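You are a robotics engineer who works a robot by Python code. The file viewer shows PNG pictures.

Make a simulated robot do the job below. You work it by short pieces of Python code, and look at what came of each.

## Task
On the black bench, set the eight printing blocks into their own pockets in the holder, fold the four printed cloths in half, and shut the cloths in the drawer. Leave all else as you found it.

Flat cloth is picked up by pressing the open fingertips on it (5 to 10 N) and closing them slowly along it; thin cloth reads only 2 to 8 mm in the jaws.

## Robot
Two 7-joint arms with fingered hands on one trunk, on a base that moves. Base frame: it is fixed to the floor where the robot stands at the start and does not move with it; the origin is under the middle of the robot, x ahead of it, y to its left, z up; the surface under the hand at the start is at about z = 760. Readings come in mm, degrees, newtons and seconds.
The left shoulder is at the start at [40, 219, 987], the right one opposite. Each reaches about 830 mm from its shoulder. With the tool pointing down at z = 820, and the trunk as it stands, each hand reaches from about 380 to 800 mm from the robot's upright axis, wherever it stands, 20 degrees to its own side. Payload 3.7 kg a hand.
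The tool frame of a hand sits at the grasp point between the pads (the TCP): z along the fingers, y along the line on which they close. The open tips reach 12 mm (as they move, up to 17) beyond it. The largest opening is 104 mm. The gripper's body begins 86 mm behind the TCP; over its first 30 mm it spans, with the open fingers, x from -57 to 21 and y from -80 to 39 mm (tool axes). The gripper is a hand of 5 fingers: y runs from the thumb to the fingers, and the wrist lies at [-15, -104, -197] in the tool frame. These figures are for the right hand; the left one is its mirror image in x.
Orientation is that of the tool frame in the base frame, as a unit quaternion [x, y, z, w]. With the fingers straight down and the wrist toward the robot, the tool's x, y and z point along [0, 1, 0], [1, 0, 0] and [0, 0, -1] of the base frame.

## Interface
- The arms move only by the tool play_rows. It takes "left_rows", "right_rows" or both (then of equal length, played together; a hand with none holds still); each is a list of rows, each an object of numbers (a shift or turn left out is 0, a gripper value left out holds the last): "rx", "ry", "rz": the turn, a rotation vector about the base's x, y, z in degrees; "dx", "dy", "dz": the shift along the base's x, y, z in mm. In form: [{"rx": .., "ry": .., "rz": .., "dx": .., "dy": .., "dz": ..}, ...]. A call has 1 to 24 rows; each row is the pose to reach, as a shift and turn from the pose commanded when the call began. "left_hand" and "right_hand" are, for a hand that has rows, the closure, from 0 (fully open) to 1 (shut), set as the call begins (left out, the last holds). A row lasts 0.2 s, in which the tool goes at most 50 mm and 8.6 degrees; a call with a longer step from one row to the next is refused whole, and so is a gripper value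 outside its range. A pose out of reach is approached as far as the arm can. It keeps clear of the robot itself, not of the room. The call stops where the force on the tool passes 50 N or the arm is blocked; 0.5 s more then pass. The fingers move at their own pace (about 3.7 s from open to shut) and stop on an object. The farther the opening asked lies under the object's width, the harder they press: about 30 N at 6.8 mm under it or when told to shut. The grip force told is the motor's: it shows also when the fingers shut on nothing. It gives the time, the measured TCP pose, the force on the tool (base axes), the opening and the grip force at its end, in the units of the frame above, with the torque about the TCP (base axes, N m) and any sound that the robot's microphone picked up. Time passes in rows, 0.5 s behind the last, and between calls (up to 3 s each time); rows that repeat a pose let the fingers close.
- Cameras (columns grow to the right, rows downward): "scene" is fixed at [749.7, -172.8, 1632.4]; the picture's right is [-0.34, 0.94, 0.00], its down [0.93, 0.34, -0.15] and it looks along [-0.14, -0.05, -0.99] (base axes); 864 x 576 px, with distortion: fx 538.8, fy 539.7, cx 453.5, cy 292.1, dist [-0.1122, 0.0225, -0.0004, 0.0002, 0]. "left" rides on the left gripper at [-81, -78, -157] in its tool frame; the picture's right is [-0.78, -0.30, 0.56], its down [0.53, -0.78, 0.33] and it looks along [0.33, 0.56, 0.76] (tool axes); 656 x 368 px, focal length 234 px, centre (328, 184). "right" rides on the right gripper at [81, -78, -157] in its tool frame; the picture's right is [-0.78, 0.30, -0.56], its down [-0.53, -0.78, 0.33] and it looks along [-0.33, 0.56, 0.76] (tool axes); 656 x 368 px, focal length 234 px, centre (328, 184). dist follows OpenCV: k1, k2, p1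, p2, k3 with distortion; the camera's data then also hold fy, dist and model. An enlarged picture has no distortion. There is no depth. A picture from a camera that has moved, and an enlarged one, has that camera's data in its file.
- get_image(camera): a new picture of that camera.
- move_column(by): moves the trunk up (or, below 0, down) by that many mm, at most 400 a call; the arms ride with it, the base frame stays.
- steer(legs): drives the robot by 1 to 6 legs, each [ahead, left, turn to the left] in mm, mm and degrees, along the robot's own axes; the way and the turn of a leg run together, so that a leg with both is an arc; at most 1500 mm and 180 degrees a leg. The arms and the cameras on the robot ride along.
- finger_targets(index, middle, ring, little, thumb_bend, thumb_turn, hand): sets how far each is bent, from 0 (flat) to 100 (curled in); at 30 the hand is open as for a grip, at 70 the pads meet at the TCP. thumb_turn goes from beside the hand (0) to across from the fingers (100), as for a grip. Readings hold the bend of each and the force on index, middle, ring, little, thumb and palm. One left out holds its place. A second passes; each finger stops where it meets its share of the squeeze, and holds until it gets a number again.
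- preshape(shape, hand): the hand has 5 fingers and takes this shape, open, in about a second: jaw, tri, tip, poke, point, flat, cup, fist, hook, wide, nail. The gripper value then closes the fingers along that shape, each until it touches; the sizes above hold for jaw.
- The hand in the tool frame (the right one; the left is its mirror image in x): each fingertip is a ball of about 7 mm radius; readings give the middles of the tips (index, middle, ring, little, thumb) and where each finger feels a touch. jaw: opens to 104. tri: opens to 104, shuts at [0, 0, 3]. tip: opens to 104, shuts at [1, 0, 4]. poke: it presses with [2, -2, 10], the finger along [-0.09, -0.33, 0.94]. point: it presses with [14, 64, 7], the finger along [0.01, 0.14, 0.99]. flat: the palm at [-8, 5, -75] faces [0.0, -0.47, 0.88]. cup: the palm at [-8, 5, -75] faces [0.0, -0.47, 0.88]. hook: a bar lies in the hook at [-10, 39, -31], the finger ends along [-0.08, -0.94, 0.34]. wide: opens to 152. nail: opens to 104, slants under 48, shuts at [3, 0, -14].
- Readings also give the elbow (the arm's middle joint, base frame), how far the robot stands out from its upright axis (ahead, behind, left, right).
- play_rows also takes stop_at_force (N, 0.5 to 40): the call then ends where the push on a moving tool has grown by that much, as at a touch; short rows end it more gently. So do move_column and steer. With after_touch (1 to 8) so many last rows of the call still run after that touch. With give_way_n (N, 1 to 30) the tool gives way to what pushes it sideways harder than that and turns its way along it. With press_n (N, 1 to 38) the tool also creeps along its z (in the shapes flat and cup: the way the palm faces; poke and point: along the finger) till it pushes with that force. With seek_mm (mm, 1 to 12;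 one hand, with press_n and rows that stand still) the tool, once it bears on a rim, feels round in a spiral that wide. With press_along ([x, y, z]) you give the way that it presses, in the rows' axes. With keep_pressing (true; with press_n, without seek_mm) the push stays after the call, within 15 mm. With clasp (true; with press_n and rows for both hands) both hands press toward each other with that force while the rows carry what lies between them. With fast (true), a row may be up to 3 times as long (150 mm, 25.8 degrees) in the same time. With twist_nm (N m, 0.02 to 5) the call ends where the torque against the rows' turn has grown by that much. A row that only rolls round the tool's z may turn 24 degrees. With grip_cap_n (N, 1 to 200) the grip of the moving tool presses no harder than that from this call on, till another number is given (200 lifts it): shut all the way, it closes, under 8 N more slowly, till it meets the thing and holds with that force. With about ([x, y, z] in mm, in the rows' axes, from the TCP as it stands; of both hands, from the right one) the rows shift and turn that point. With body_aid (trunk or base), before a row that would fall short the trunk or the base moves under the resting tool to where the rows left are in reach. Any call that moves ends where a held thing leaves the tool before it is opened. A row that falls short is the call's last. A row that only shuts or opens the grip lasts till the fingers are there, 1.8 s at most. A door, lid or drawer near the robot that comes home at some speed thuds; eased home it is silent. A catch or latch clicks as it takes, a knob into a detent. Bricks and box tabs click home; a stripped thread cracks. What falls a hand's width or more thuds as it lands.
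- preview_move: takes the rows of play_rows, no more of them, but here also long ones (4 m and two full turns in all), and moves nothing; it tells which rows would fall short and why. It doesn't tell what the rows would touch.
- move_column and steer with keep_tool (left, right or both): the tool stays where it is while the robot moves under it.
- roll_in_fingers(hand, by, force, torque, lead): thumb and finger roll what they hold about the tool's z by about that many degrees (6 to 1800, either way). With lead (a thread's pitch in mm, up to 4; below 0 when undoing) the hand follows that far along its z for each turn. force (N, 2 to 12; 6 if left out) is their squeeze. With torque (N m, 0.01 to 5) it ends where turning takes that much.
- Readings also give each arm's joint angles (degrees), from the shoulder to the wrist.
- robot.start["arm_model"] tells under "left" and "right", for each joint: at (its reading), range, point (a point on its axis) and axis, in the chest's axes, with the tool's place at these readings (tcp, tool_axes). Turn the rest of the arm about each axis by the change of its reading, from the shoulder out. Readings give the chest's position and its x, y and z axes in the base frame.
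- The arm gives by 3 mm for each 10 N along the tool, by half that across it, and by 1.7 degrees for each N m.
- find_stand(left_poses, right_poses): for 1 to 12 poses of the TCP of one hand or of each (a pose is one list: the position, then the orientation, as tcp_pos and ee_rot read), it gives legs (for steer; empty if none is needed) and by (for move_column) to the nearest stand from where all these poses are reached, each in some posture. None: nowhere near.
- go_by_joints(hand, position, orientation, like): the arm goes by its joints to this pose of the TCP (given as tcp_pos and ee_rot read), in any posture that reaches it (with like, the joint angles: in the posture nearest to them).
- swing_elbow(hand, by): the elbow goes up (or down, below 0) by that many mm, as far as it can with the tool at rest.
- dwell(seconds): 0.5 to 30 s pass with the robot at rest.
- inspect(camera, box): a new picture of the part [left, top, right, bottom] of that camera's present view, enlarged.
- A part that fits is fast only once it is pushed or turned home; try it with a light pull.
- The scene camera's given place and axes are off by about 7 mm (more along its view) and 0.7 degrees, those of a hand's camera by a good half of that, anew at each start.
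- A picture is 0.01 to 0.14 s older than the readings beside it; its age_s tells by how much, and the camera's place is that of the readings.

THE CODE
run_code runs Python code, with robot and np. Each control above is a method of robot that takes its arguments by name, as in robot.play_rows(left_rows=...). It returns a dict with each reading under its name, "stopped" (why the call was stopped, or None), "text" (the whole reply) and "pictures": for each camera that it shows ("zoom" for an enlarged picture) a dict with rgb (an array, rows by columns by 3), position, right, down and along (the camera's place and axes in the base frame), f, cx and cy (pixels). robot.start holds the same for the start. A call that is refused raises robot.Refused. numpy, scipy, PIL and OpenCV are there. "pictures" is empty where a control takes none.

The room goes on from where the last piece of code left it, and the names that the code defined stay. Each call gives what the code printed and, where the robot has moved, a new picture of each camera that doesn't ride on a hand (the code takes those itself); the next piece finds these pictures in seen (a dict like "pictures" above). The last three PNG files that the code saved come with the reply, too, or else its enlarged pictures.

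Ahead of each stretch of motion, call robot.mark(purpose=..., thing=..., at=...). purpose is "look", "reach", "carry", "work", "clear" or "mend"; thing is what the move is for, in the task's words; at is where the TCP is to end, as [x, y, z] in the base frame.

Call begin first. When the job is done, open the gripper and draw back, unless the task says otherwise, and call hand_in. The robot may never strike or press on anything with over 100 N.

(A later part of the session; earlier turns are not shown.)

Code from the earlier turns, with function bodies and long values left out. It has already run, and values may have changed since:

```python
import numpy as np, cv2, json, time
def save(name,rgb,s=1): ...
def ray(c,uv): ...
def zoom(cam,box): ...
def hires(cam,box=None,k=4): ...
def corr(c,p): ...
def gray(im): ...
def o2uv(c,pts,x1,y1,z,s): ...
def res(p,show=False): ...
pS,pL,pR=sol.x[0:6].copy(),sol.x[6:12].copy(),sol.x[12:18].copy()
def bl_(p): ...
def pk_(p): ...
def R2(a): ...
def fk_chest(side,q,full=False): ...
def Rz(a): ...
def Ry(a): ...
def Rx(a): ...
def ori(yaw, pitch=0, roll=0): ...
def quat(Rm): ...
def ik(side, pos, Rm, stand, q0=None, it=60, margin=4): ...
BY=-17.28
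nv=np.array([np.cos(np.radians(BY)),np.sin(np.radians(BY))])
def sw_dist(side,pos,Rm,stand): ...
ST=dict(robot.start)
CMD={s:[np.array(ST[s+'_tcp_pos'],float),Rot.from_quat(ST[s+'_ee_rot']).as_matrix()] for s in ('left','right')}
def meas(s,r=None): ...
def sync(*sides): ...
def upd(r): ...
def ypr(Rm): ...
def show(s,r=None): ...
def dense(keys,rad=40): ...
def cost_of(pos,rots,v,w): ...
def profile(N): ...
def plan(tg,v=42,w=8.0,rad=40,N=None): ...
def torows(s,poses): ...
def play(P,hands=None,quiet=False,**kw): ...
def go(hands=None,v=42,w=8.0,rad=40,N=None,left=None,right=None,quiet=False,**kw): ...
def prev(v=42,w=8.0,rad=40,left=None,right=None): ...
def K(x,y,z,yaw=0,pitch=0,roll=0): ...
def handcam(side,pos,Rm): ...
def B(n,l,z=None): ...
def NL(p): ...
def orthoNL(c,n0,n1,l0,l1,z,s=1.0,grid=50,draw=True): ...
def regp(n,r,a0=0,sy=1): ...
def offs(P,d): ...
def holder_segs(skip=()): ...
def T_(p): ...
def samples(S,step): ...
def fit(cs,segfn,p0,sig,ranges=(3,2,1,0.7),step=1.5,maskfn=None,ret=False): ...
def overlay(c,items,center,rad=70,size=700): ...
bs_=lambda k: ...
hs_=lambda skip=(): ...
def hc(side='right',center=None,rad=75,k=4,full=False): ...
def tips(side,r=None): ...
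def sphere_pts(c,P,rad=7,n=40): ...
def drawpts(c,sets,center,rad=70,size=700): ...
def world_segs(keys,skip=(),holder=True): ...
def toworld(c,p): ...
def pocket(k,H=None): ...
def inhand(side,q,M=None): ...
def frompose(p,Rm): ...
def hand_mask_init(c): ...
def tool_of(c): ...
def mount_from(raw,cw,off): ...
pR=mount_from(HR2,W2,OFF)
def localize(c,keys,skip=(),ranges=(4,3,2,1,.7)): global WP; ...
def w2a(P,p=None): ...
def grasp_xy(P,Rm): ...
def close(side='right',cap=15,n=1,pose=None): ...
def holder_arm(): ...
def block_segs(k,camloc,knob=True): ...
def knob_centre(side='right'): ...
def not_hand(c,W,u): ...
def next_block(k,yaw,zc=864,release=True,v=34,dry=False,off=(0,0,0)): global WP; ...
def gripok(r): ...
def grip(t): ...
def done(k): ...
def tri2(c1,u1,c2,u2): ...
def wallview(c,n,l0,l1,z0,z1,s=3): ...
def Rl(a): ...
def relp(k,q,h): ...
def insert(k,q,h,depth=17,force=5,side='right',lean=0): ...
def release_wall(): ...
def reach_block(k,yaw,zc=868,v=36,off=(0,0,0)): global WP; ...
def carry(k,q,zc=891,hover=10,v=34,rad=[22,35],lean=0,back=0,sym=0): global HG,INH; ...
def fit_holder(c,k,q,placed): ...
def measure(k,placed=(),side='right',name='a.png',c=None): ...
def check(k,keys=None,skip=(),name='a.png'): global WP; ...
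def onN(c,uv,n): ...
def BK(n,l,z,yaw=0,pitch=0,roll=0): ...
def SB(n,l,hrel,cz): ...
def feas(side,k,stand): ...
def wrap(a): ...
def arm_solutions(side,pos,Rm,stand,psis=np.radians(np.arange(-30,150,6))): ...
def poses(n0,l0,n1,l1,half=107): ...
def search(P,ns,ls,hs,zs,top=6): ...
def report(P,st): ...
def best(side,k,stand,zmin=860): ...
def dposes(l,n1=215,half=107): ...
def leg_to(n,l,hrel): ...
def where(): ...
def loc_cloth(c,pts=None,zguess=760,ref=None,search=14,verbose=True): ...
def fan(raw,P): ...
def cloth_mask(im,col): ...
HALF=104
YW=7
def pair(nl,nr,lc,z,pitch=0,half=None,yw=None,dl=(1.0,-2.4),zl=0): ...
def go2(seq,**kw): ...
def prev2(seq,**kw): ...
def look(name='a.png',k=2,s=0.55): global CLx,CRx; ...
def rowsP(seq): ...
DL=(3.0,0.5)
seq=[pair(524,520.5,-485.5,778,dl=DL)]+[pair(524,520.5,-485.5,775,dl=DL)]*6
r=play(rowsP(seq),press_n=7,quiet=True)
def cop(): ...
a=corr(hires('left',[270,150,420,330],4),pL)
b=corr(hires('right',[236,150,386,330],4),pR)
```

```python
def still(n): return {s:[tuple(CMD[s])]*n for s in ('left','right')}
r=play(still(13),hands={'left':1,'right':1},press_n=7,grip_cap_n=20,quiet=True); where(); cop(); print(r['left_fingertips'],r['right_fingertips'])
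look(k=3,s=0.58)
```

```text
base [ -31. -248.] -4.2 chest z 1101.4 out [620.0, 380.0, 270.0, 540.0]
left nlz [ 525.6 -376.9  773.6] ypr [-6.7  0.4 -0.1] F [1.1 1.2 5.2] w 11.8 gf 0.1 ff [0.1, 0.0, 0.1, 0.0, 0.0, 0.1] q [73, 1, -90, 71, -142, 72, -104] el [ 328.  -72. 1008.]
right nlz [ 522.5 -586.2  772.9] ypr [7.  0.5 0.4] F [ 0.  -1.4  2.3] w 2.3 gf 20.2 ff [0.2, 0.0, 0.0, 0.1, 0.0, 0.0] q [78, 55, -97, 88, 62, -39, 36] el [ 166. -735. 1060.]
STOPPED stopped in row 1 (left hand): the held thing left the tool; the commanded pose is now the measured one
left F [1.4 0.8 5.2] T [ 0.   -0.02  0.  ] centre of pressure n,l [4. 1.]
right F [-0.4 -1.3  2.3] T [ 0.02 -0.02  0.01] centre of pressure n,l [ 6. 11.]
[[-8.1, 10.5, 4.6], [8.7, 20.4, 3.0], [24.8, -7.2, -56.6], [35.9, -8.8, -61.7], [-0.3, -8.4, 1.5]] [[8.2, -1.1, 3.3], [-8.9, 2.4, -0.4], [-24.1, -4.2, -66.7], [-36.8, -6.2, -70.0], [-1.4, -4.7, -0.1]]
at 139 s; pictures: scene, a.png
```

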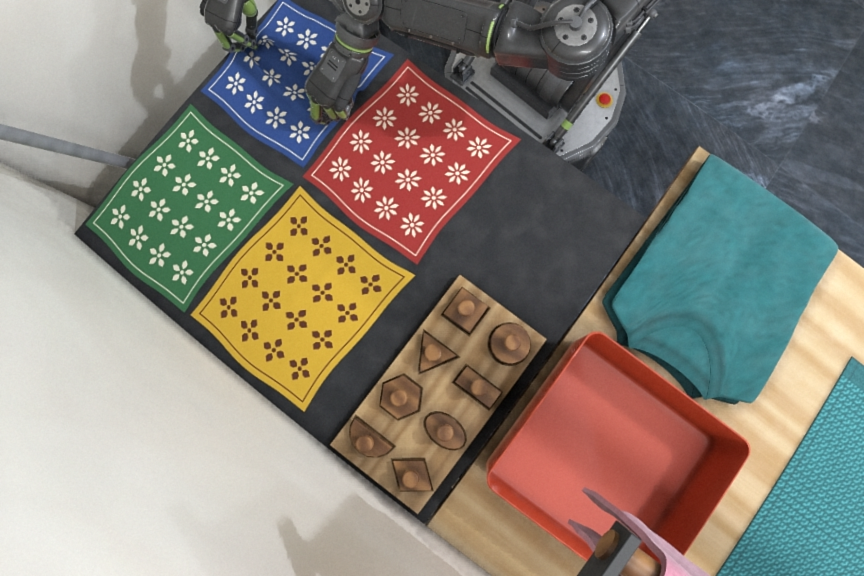

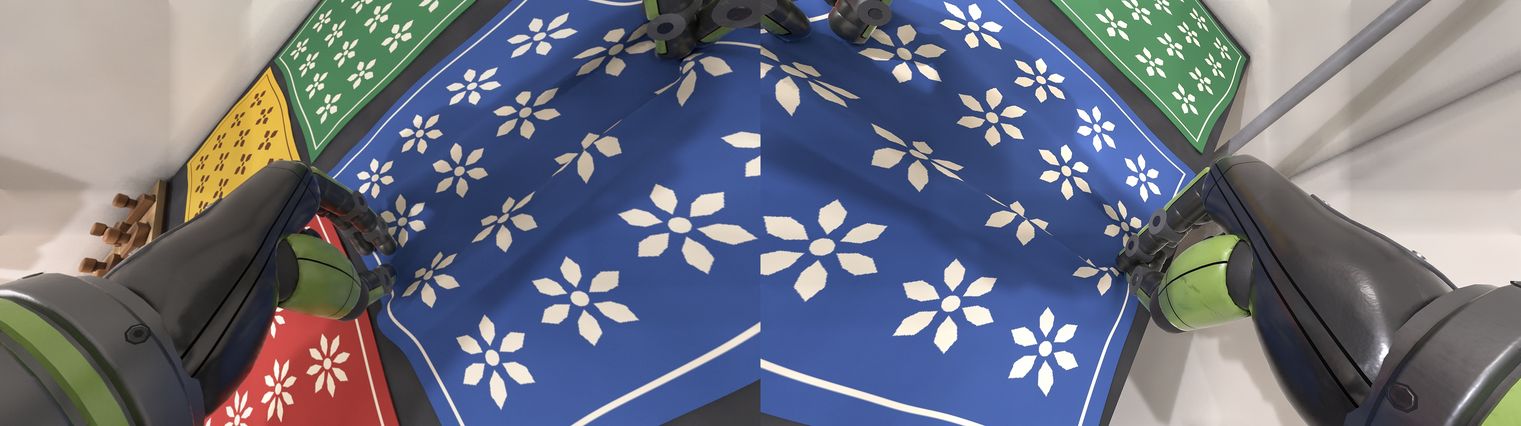

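```python
print(r['text'][:200]); print(ST['left_bend'],ST['right_bend'])
a=corr(hires('left',[285,170,395,300],6),pL); b=corr(hires('right',[261,170,371,300],6),pR)
save('a.png',(np.hstack([a['rgb'][:760,:650],b['rgb'][:760,:650]])/255.)**0.7*255)
HSx=corr(hires('scene',[180,0,420,190],5),pS); save('b.png',(orthoNL(HSx,350,690,-640,-320,765,2.8,20)/255.)**0.8*255)
```

```text
clock: 138.6
left_tcp_pos: [389.9, -516.0, 773.6]
left_ee_rot: [0.839, 0.545, 0.001, 0.003]
left_wrist_force: [1.4, 0.8, 5.2]
left_wrist_torque: [0.0, -0.02, 0.0]
left_grip_width: 11.8
left_gripper_fo
[68.0, 61.0, 95.0, 97.0, 68.0, 100.0] [71.0, 72.0, 100.0, 100.0, 67.0, 100.0]
at 139 s; pictures: a.png, b.png
```

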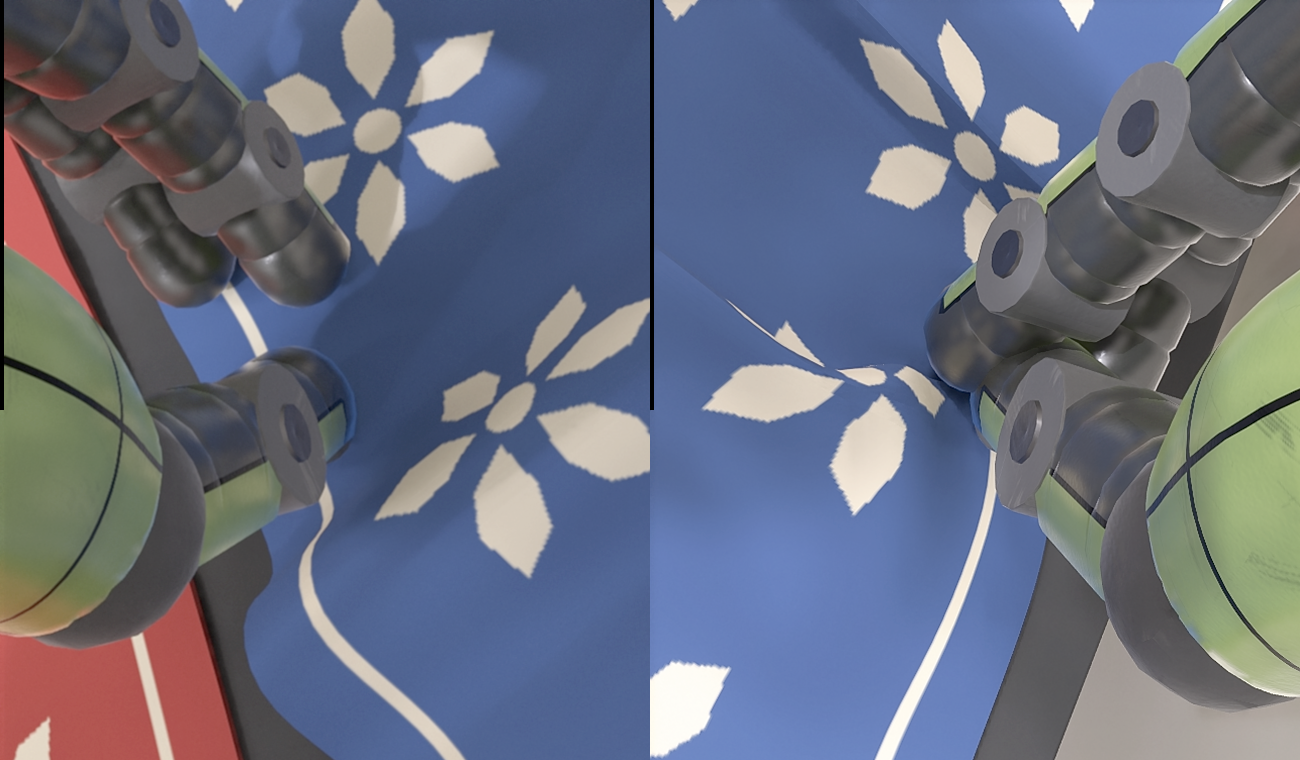

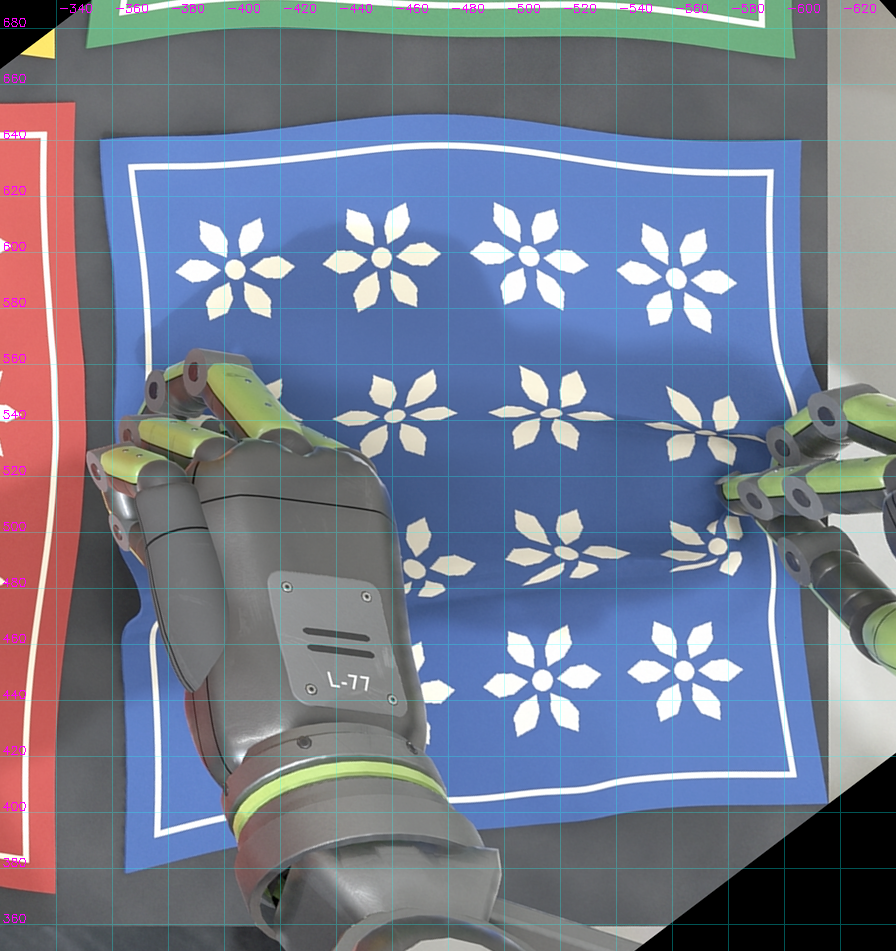

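```python
robot.mark(purpose='mend',thing='blue printed cloth',at=B(510,-379,772).round(1).tolist())
Rk=Rl(1.3)@ori(BY-7)
r=go(left=[(B(524,-378,800),Rk),(B(511,-379,800),Rk)],hands={'left':0.31},N=9,rad=12,quiet=True); where(); cop()
a=corr(hires('left',[270,130,480,368],4),pL); save('a.png',(a['rgb']/255.)**0.7*255)
HSx=corr(hires('scene',[180,0,420,190],5),pS); save('b.png',(orthoNL(HSx,350,690,-640,-320,765,2.4,20)/255.)**0.8*255)
```

```text
base [ -31. -248.] -4.2 chest z 1101.4 out [620.0, 380.0, 280.0, 540.0]
left nlz [ 510.8 -379.4  798.4] ypr [-7.2  1.1  0.5] F [ 0.2 -0.4  0. ] w 71.8 gf 0.0 ff [0.0, 0.1, 0.1, 0.1, 0.1, 0.0] q [75, 2, -90, 77, -142, 76, -102] el [ 333.  -66. 1020.]
right nlz [ 522.5 -585.9  772.9] ypr [7.  0.4 0.4] F [ 0.1 -1.1  2.4] w 2.3 gf 20.2 ff [0.1, 0.0, 0.1, 0.1, 0.0, 0.0] q [78, 55, -97, 88, 62, -40, 36] el [ 166. -735. 1060.]
left F [ 0.1 -0.4  0. ] T [0.06 0.02 0.02] centre of pressure n,l [-74. 103.]
right F [-0.2 -1.1  2.4] T [ 0.01 -0.01  0.01] centre of pressure n,l [3. 5.]
at 141 s; pictures: scene, a.png, b.png
```

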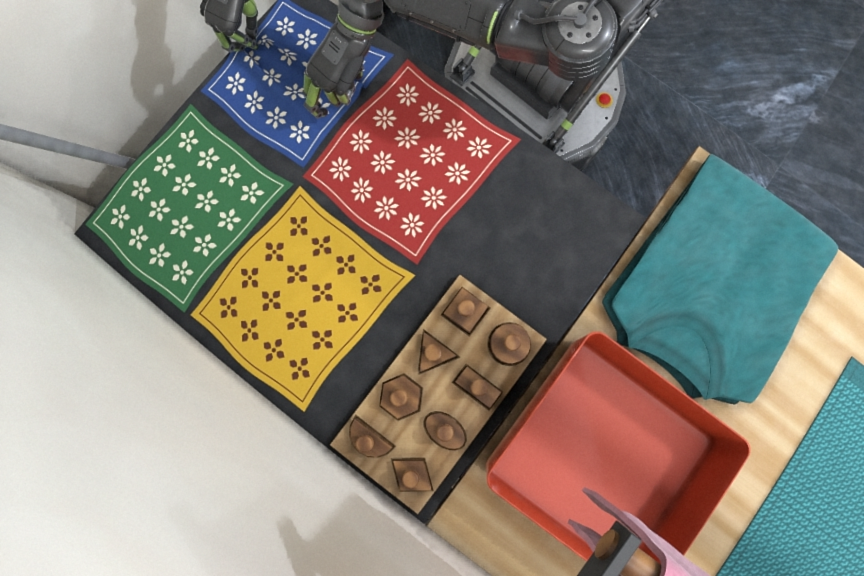

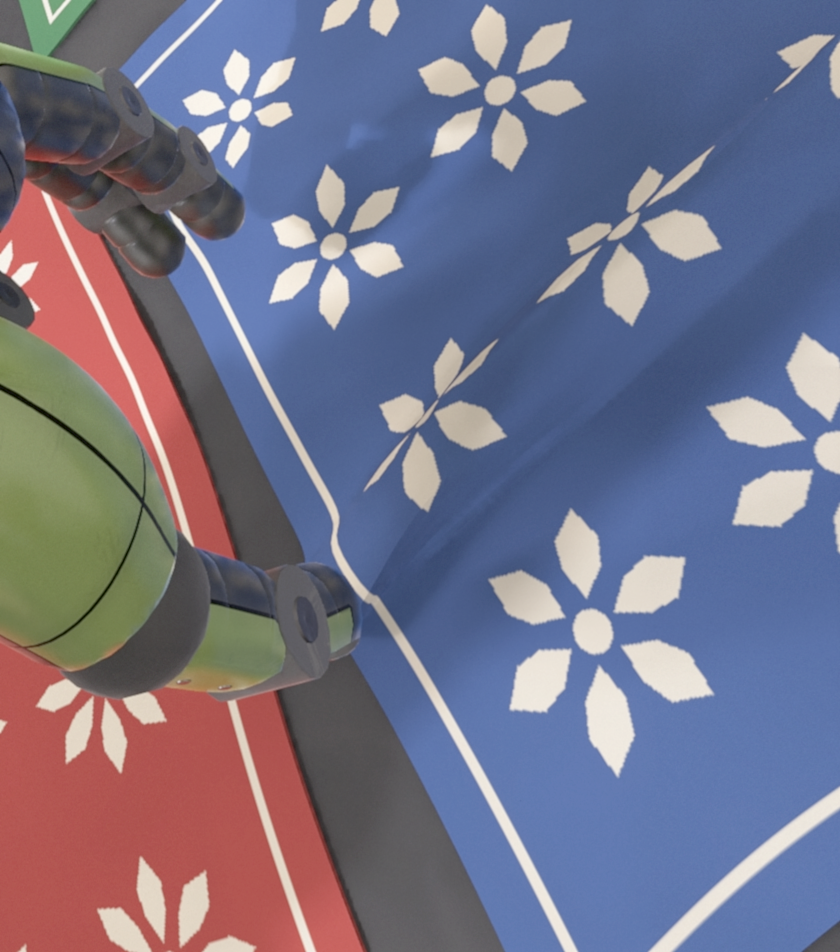

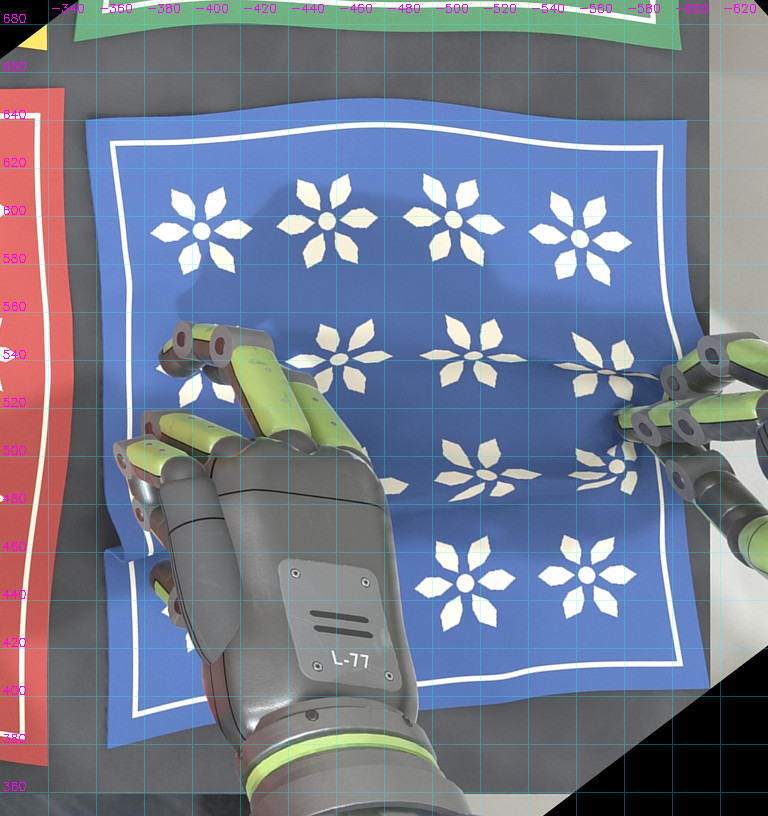

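```python
T0={'left':np.array(ST['left_wrist_torque']),'right':np.array([0.,0,0])}; F0={'left':np.array(ST['left_wrist_force']),'right':np.zeros(3)}
def cop(sides=('left','right')):
    out={}
    for s in sides:
        F=np.array(ST.get(s+'_mean force',ST[s+'_wrist_force']) if False else ST[s+'_wrist_force'])-F0[s]; T=np.array(ST[s+'_wrist_torque'])-T0[s]
        T=T-np.cross([0,0,-0.012],F*np.array([1,1,0])); c_=NL(np.array([-T[1],T[0]])/max(F[2],0.5)*1000); out[s]=c_
        print(s,'F',F.round(1),'T',T.round(2),'centre of pressure n,l',c_.round())
    return out
k1=(B(510.5,-379,788),Rk); k2=(B(510.5,-379,779),Rk); k3=(B(510.5,-379,775),Rk)
r=play({'left':[k1,k2]+[k3]*6},hands={'left':0.23},press_n=9,quiet=True); where(); cop(['left']); print(r['left_fingertips'])
```

```text
base [ -31. -248.] -4.2 chest z 1101.4 out [620.0, 380.0, 270.0, 540.0]
left nlz [ 511.  -380.4  773.9] ypr [-7.1  1.1  0.2] F [0.4 1.9 8.1] w 80.8 gf 0.1 ff [0.1, 0.0, 0.0, 0.0, 0.0, 0.0] q [73, 1, -92, 74, -144, 74, -101] el [ 329.  -70. 1009.]
right nlz [ 522.2 -585.7  772.6] ypr [7.  0.4 0.4] F [-1.1 -0.4  2.3] w 2.3 gf 20.0 ff [0.0, 0.1, 0.0, 0.0, 0.1, 0.0] q [78, 55, -98, 88, 62, -39, 35] el [ 166. -735. 1059.]
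left F [0.9 2.1 8.1] T [0.02 0.07 0.03] centre of pressure n,l [-9.  0.]
[[-7.8, 46.9, 4.3], [9.4, 47.1, 4.2], [24.8, -7.2, -56.6], [35.9, -8.8, -61.7], [-0.1, -47.7, 2.5]]
at 143 s; pictures: scene
```

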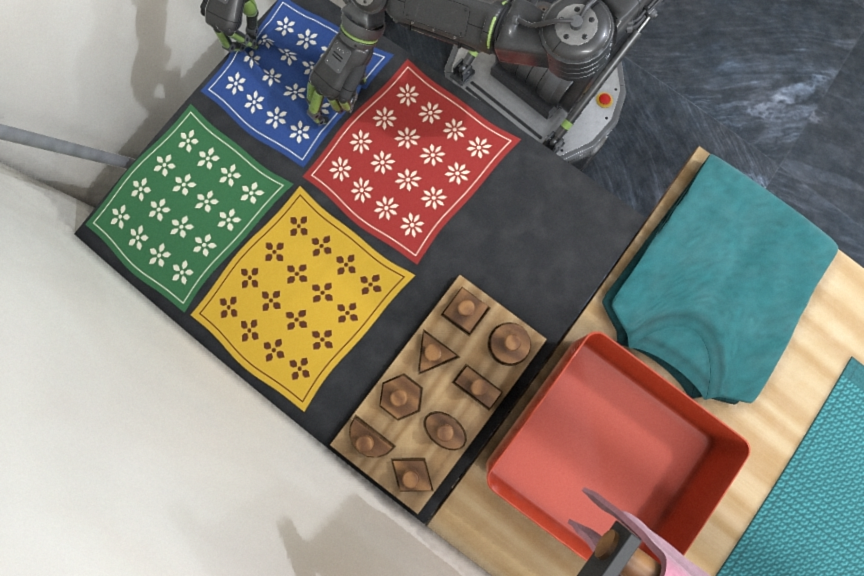

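```python
r=play({'left':[tuple(CMD['left'])]*15},hands={'left':1},press_n=9,grip_cap_n=20,quiet=True); where(); cop(['left']); print(r['left_fingertips'])
a=corr(hires('left',[270,130,480,368],4),pL); save('a.png',(a['rgb']/255.)**0.7*255,0.8)
HSx=corr(hires('scene',[180,0,420,190],5),pS); save('b.png',(orthoNL(HSx,350,690,-640,-320,765,2.4,20)/255.)**0.8*255)
```

```text
base [ -31. -248.] -4.2 chest z 1101.5 out [620.0, 380.0, 270.0, 540.0]
left nlz [ 512.  -380.2  772.6] ypr [-7.1  1.5  0.1] F [1.  0.3 9.9] w 2.3 gf 19.9 ff [1.8, 0.0, 0.0, 0.1, 0.0, 0.1] q [73, 1, -92, 74, -144, 73, -100] el [ 328.  -69. 1008.]
right nlz [ 522.3 -585.8  772.5] ypr [7.  0.5 0.4] F [-0.1  0.7  1.3] w 1.3 gf 20.2 ff [0.1, 0.1, 0.0, 0.0, 0.0, 0.1] q [78, 55, -98, 88, 62, -39, 36] el [ 166. -735. 1059.]
left F [0.9 0.4 9.9] T [0.01 0.02 0.06] centre of pressure n,l [-2. -0.]
[[-10.1, -1.4, 2.8], [9.9, 6.8, 1.0], [24.4, -3.8, -66.9], [37.5, -6.5, -71.2], [3.6, -5.9, 0.3]]
at 148 s; pictures: scene, a.png, b.png
```

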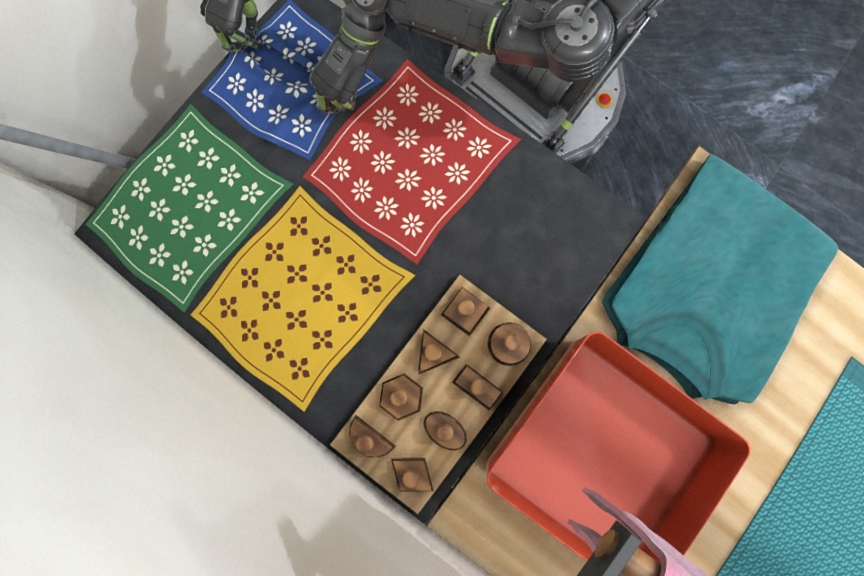

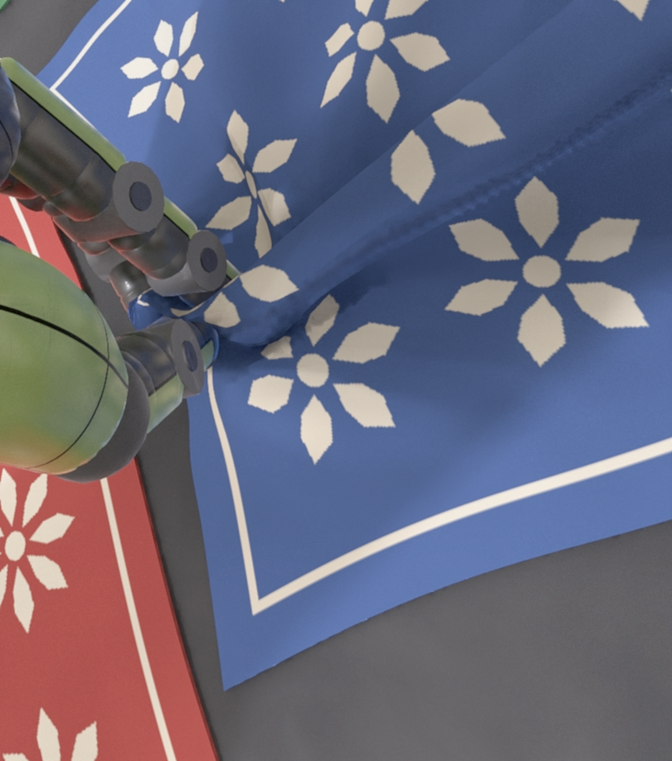

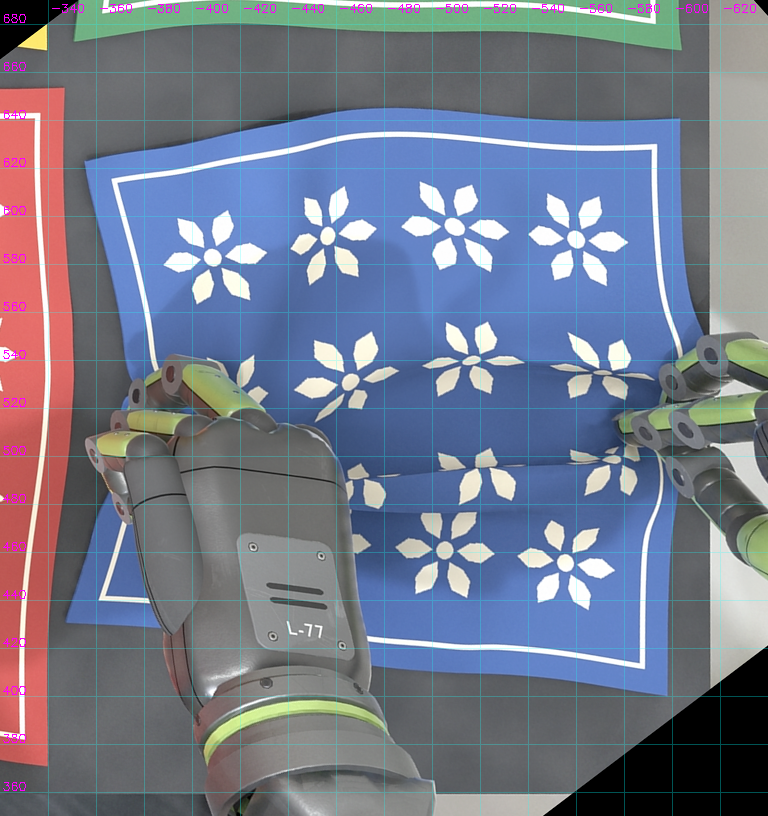

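```python
p,Rk=CMD['left']; n3=np.r_[nv,0]
rows=[(p,Rk)]+[(p-n3*22*(i+1)/8,Rk) for i in range(8)]+[(p-n3*22,Rk)]
r=play({'left':rows},hands={'left':0.56},press_n=7,quiet=True); where(); cop(['left']); print(r['left_fingertips'])
def views(side='left',box=[180,0,420,190],rng=(350,690,-640,-320),s=2.2):
    global HSx,CH
    CH=corr(hires(side,[270,130,480,368] if side=='left' else [176,130,386,368],4),pL if side=='left' else pR)
    HSx=corr(hires('scene',box,4),pS); b=(orthoNL(HSx,*rng,765,s,20)/255.)**0.8*255; a=(CH['rgb']/255.)**0.7*255
    a=cv2.resize(a,(int(a.shape[1]*b.shape[0]/a.shape[0]),b.shape[0]),interpolation=cv2.INTER_AREA); save('a.png',np.hstack([a,b]))
views()
```

```text
base [ -31. -248.] -4.2 chest z 1101.3 out [620.0, 380.0, 280.0, 540.0]
left nlz [ 493.2 -379.5  774.5] ypr [-6.8  1.1  0.1] F [ 1.2 -0.5  1.1] w 55.1 gf 0.1 ff [0.1, 0.0, 0.1, 0.0, 0.1, 0.1] q [73, 2, -92, 79, -144, 76, -98] el [ 329.  -64. 1008.]
right nlz [ 522.4 -586.   772.4] ypr [7.  0.4 0.4] F [-0.2  0.8  1.4] w 1.3 gf 19.7 ff [0.0, 0.1, 0.0, 0.1, 0.0, 0.0] q [78, 55, -97, 88, 62, -40, 36] el [ 166. -735. 1060.]
STOPPED stopped in row 10 (right hand): the held thing left the tool; the commanded pose is now the measured one
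left F [ 0.9 -0.4  1.1] T [ 0.03  0.05 -0.01] centre of pressure n,l [-53.  16.]
[[-8.9, 30.7, 3.8], [10.0, 28.9, 3.3], [24.8, -7.3, -55.2], [36.6, -8.2, -61.8], [-0.7, -40.3, 2.5]]
at 152 s; pictures: scene, a.png
```

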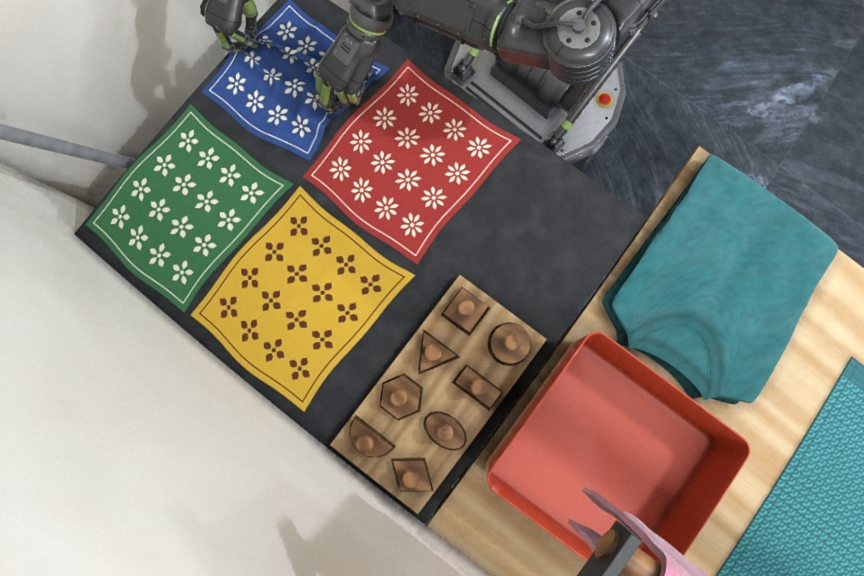

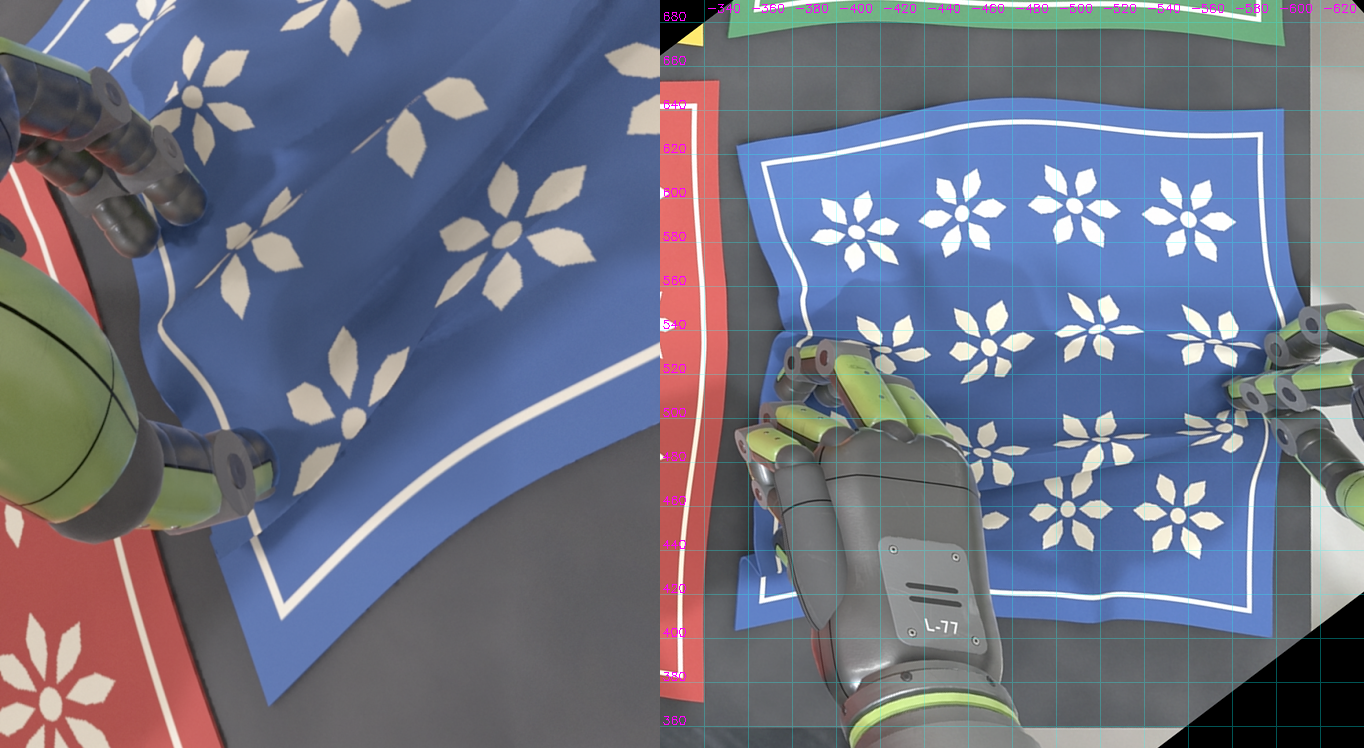

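```python
print(ST['right_fingertips'],ST['right_bend'])
b=corr(hires('right',[261,170,371,300],6),pR); c2=corr(hires('left',[480,0,656,100],6),pL)
HSz=corr(hires('scene',[215,15,315,85],6),pS)
save('a.png',(np.hstack([b['rgb'][:600,:650],cv2.resize(HSz['rgb'],(int(HSz['rgb'].shape[1]*600/HSz['rgb'].shape[0]),600))])/255.)**0.7*255); save('b.png',(c2['rgb']/255.)**0.7*255)
```

```text
[[6.7, -2.4, 2.0], [-10.2, 2.7, 0.2], [-25.5, -3.9, -64.8], [-36.8, -6.2, -70.0], [-1.9, -2.2, -1.2]] [72.0, 72.0, 100.0, 100.0, 68.0, 100.0]
at 152 s; pictures: a.png, b.png
```

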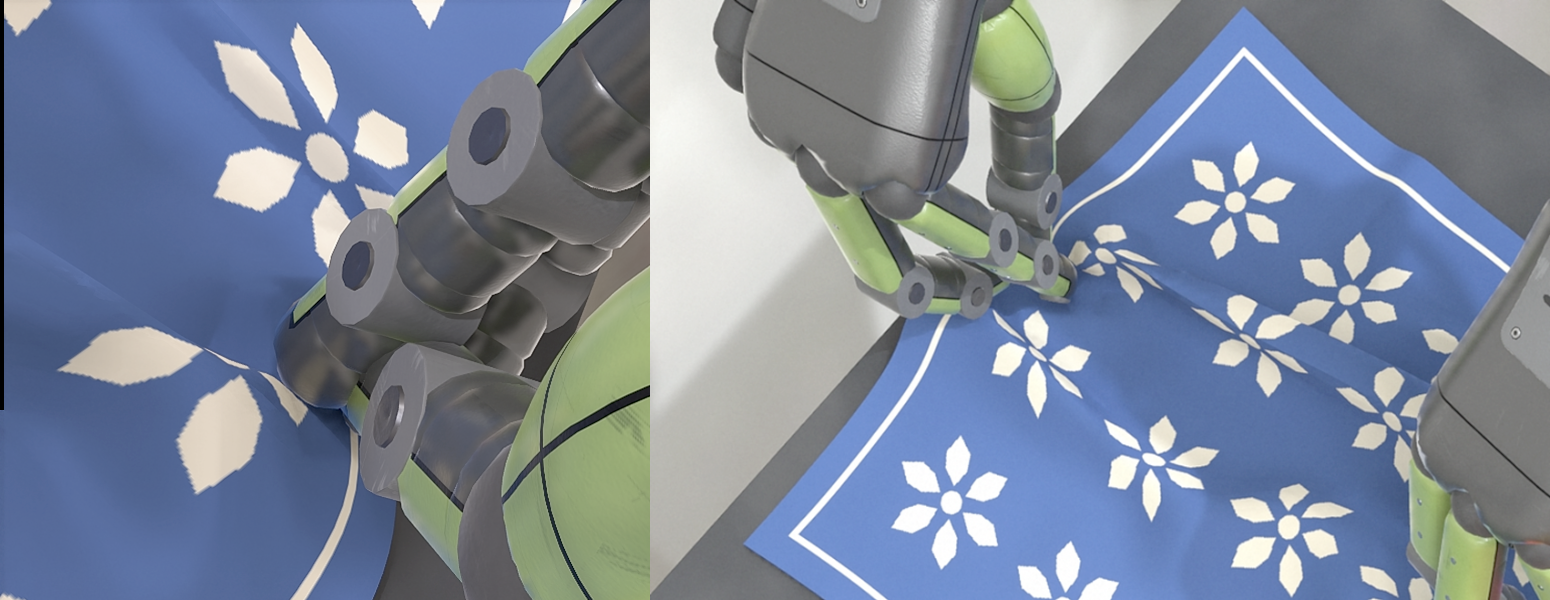

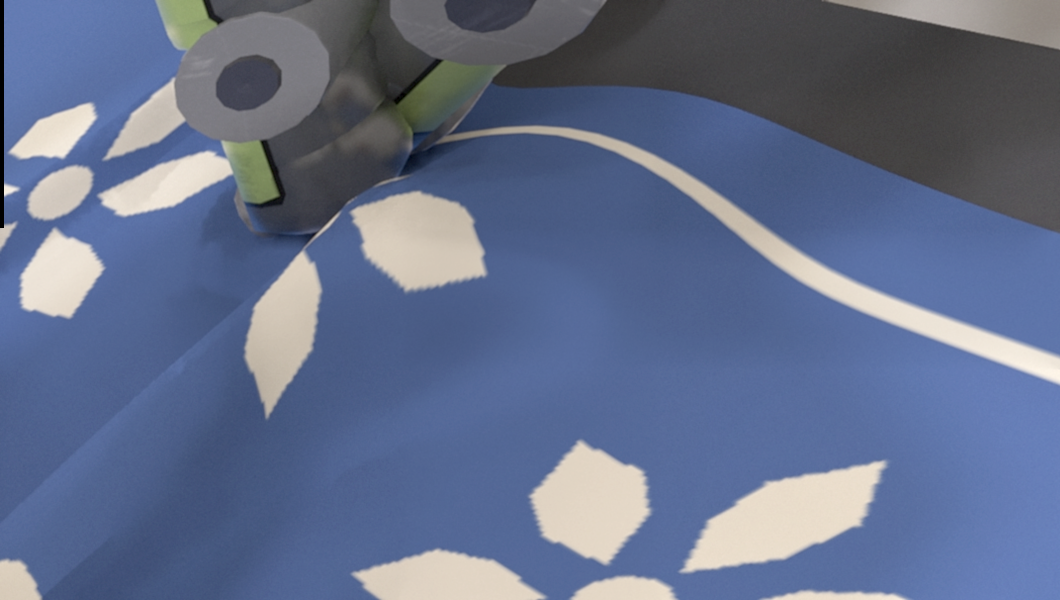

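```python
sync(); pl,Rl_=CMD['left']; pr,Rr_=CMD['right']
r=go(left=[(pl+[0,0,24],Rl_),(B(512,-382,800),Rl(0.9)@ori(BY-7))],right=[(pr+[0,0,26],Rr_)],N=6,rad=10,quiet=True); where(); print(ST['right_fingertips'])
views('right')
```

```text
base [ -31. -248.] -4.2 chest z 1101.4 out [620.0, 380.0, 270.0, 540.0]
left nlz [ 512.  -382.1  800. ] ypr [-7.   1.1  0.1] F [ 0.1 -0.5  0. ] w 46.5 gf 0.1 ff [0.1, 0.0, 0.0, 0.0, 0.0, 0.1] q [76, 2, -91, 76, -141, 76, -101] el [ 333.  -69. 1024.]
right nlz [ 522.6 -585.6  798.4] ypr [7.  0.4 0.4] F [ 0.1 -0.1 -0.2] w 1.7 gf 0.1 ff [0.0, 0.0, 0.0, 0.0, 0.0, 0.1] q [81, 56, -96, 90, 64, -43, 34] el [ 161. -738. 1069.]
[[10.2, 4.5, 4.1], [-9.0, 7.1, 5.0], [-24.7, -6.4, -56.1], [-37.3, -8.2, -63.1], [-0.9, -10.6, 1.2]]
at 153 s; pictures: scene, a.png
```

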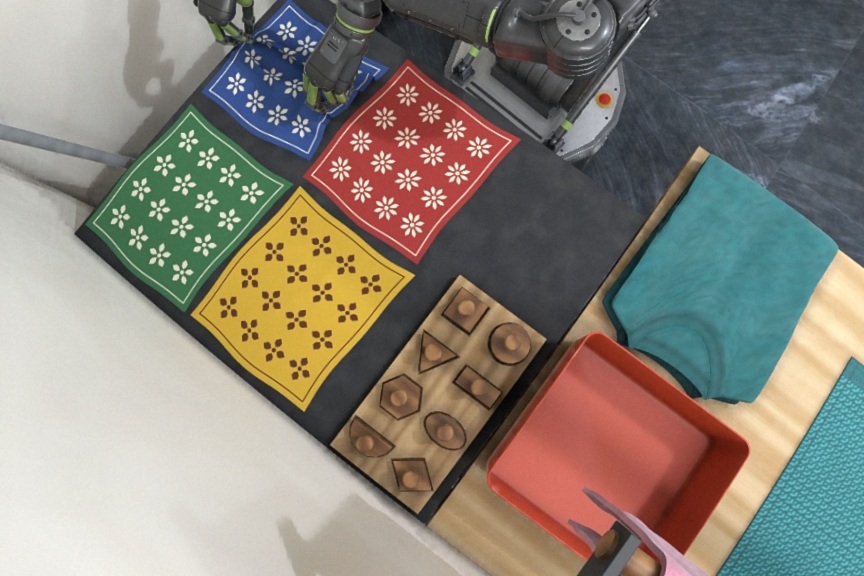

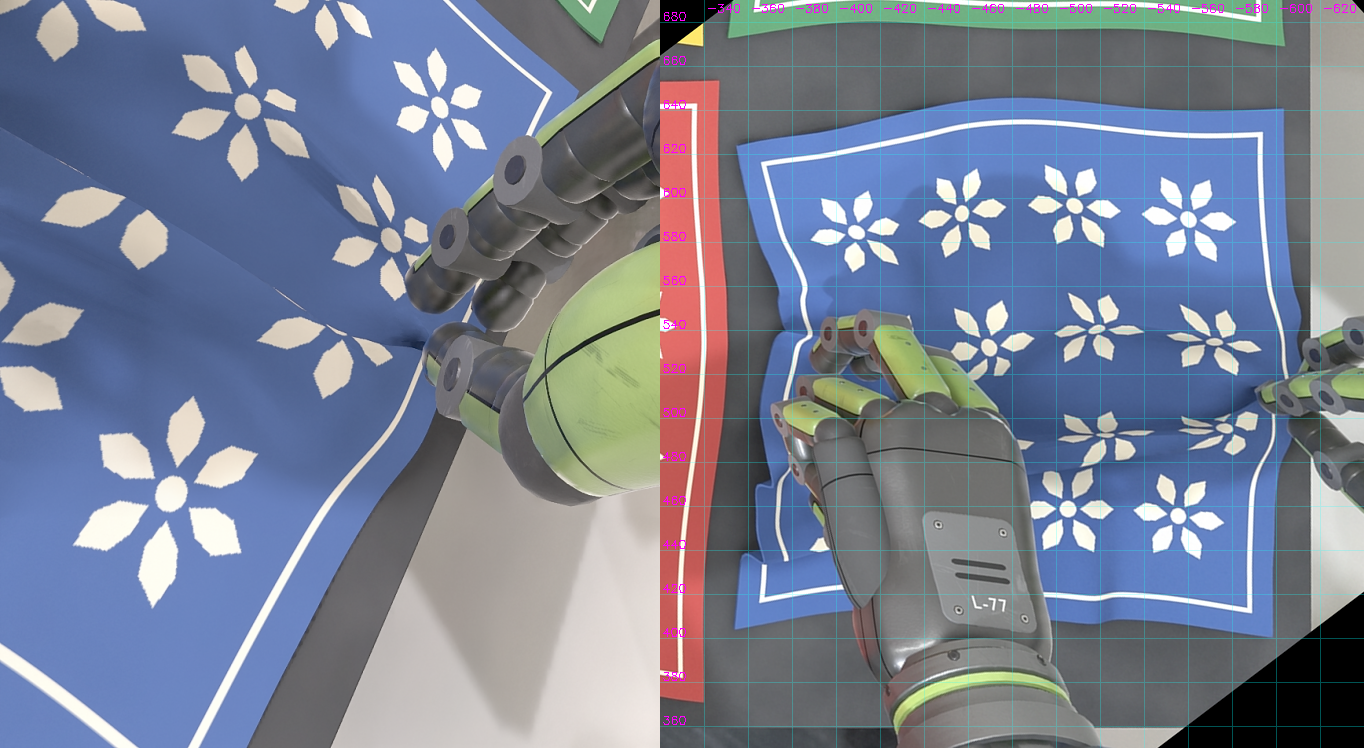

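```python
robot.mark(purpose='mend',thing='blue printed cloth',at=B(345,-580,772).round(1).tolist())
r=upd(robot.preshape(shape='jaw',hand='left')); r=upd(robot.preshape(shape='tip',hand='right')); print(ST['left_fingertips'],ST['right_fingertips'])
def hp(side,n,l,z,pitch=0,yw=None):
    yw=YW if yw is None else yw
    return (B(n,l,z),Rl(pitch)@ori(BY+(yw if side=='right' else -yw)))
kl=[hp('left',392,-379,802,-2),hp('left',392,-379,780,-2)]; kr=[hp('right',392,-586,802,-2),hp('right',392,-586,780,-2)]
rr=prev(left=kl+[hp('left',344,-379,774,-2)],right=kr+[hp('right',351,-586,774,-2)])
if 'every row is in reach' in rr['text']:
    r=go(left=kl,right=kr,hands={'left':0.56,'right':0.56},N=10,rad=18,quiet=True); where(); print(ST['left_fingertips'],ST['right_fingertips'])
    look(k=2)
```

```text
[[-6.6, 55.8, 3.9], [10.6, 59.0, 4.4], [27.1, 59.7, 0.1], [43.0, 56.4, -19.1], [0.0, -59.0, 2.3]] [[1.3, 51.9, 4.4], [-9.0, -4.8, -44.2], [-25.0, -6.8, -57.2], [-36.9, -6.1, -63.6], [0.5, -57.8, 1.7]]
6 rows: every row is in reach
left fingertips at the last pose, as now bent (base frame): [[264.0, -493.0, 768.0], [274.0, -479.0, 767.0], [281.0, -465.0, 771.0], [285.0, -449.0, 790.0], [162.0, -440.0, 773.0]]
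right fingertips at the last pose, as now bent (base frame): [[215.0, -672.0, 768.0], [156.0, -671.0, 818.0], [152.0, -687.0, 831.0], [150.0, -699.0, 837.0], [105.0, -653.0, 774.0]]
base [ -31. -248.] -4.2 chest z 1100.7 out [500.0, 380.0, 280.0, 590.0]
left nlz [ 391.6 -378.8  779.9] ypr [-7.1 -1.8 -0.2] F [ 0.1 -0.5  0. ] w 45.4 gf 0.0 ff [0.0, 0.0, 0.1, 0.0, 0.0, 0.1] q [72, 3, -94, 98, -144, 90, -86] el [ 327.  -58. 1001.]
right nlz [ 391.6 -585.8  780.3] ypr [ 6.9 -1.7  0.1] F [-0.2  0.3  0.2] w 43.9 gf 0.1 ff [0.1, 0.0, 0.0, 0.0, 0.0, 0.0] q [78, 74, -100, 117, 50, -45, 49] el [  71. -778. 1075.]
[[-5.9, 29.8, 4.1], [10.4, 30.5, 4.3], [27.3, 29.9, -0.1], [43.2, 31.6, -12.0], [0.3, -30.2, 3.1]] [[0.4, 29.9, 4.7], [-9.4, -3.8, -46.7], [-25.1, -6.7, -55.3], [-36.1, -8.0, -61.4], [0.2, -30.1, 2.5]]
at 158 s; pictures: scene, a.png
```

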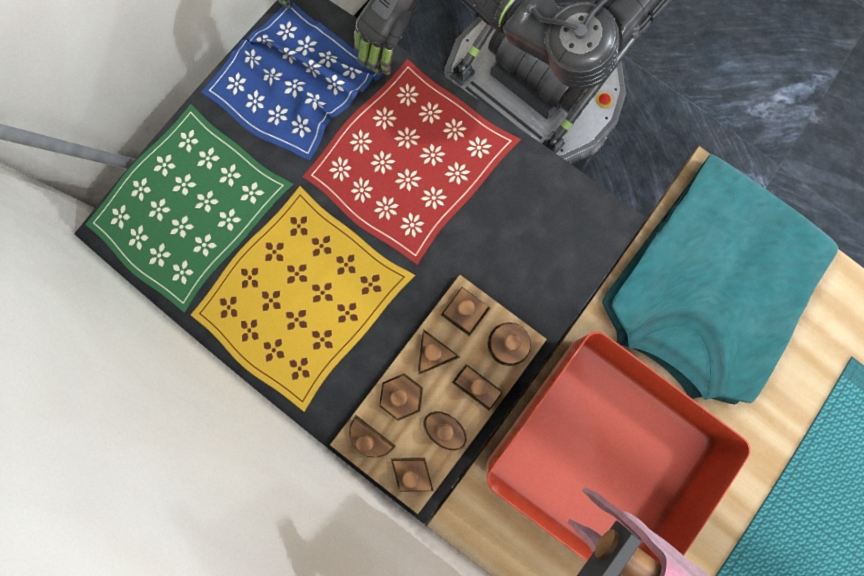

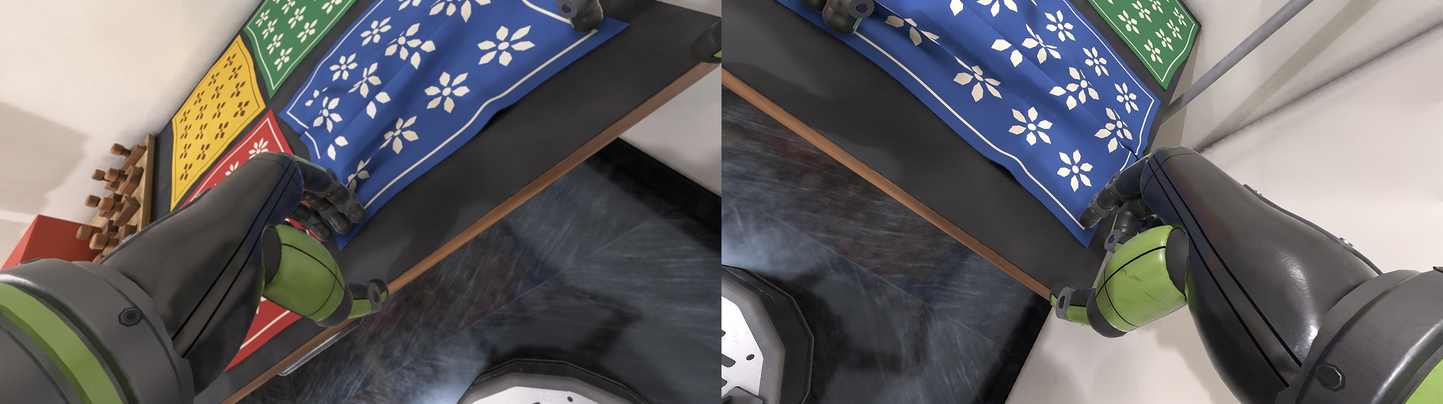

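```python
def dragrows(side,n0,l,d,pitch):
    s=np.r_[0,0,0,0,np.cumsum([.06,.12,.15,.15,.15,.15,.14,.08]),1]
    z=[777,775,774,774]+[774]*9
    return [hp(side,n0-d*a,l,zz,pitch) for a,zz in zip(s,z)]
r=play({'left':dragrows('left',392,-379,49,-2),'right':dragrows('right',392,-586,41,-2)},press_n=4,quiet=True); where()
HSx=corr(hires('scene',[180,0,420,190],4),pS); save('a.png',(orthoNL(HSx,330,690,-640,-320,765,2.0,20)/255.)**0.8*255)
```

```text
base [ -31. -248.] -4.2 chest z 1100.8 out [460.0, 380.0, 280.0, 600.0]
left nlz [ 343.9 -379.3  774. ] ypr [-7.1 -1.4 -0.2] F [ 2.2 -0.7  2.8] w 45.2 gf 0.1 ff [0.0, 0.1, 0.0, 0.1, 0.0, 0.0] q [70, 2, -97, 105, -146, 95, -79] el [324. -67. 992.]
right nlz [ 353.  -585.2  773.7] ypr [ 7.  -1.2  0.1] F [2.2 0.4 4. ] w 44.1 gf 0.0 ff [1.1, 0.0, 0.0, 0.0, 0.0, 0.0] q [74, 80, -100, 124, 43, -44, 53] el [  41. -784. 1077.]
at 161 s; pictures: scene, a.png
```

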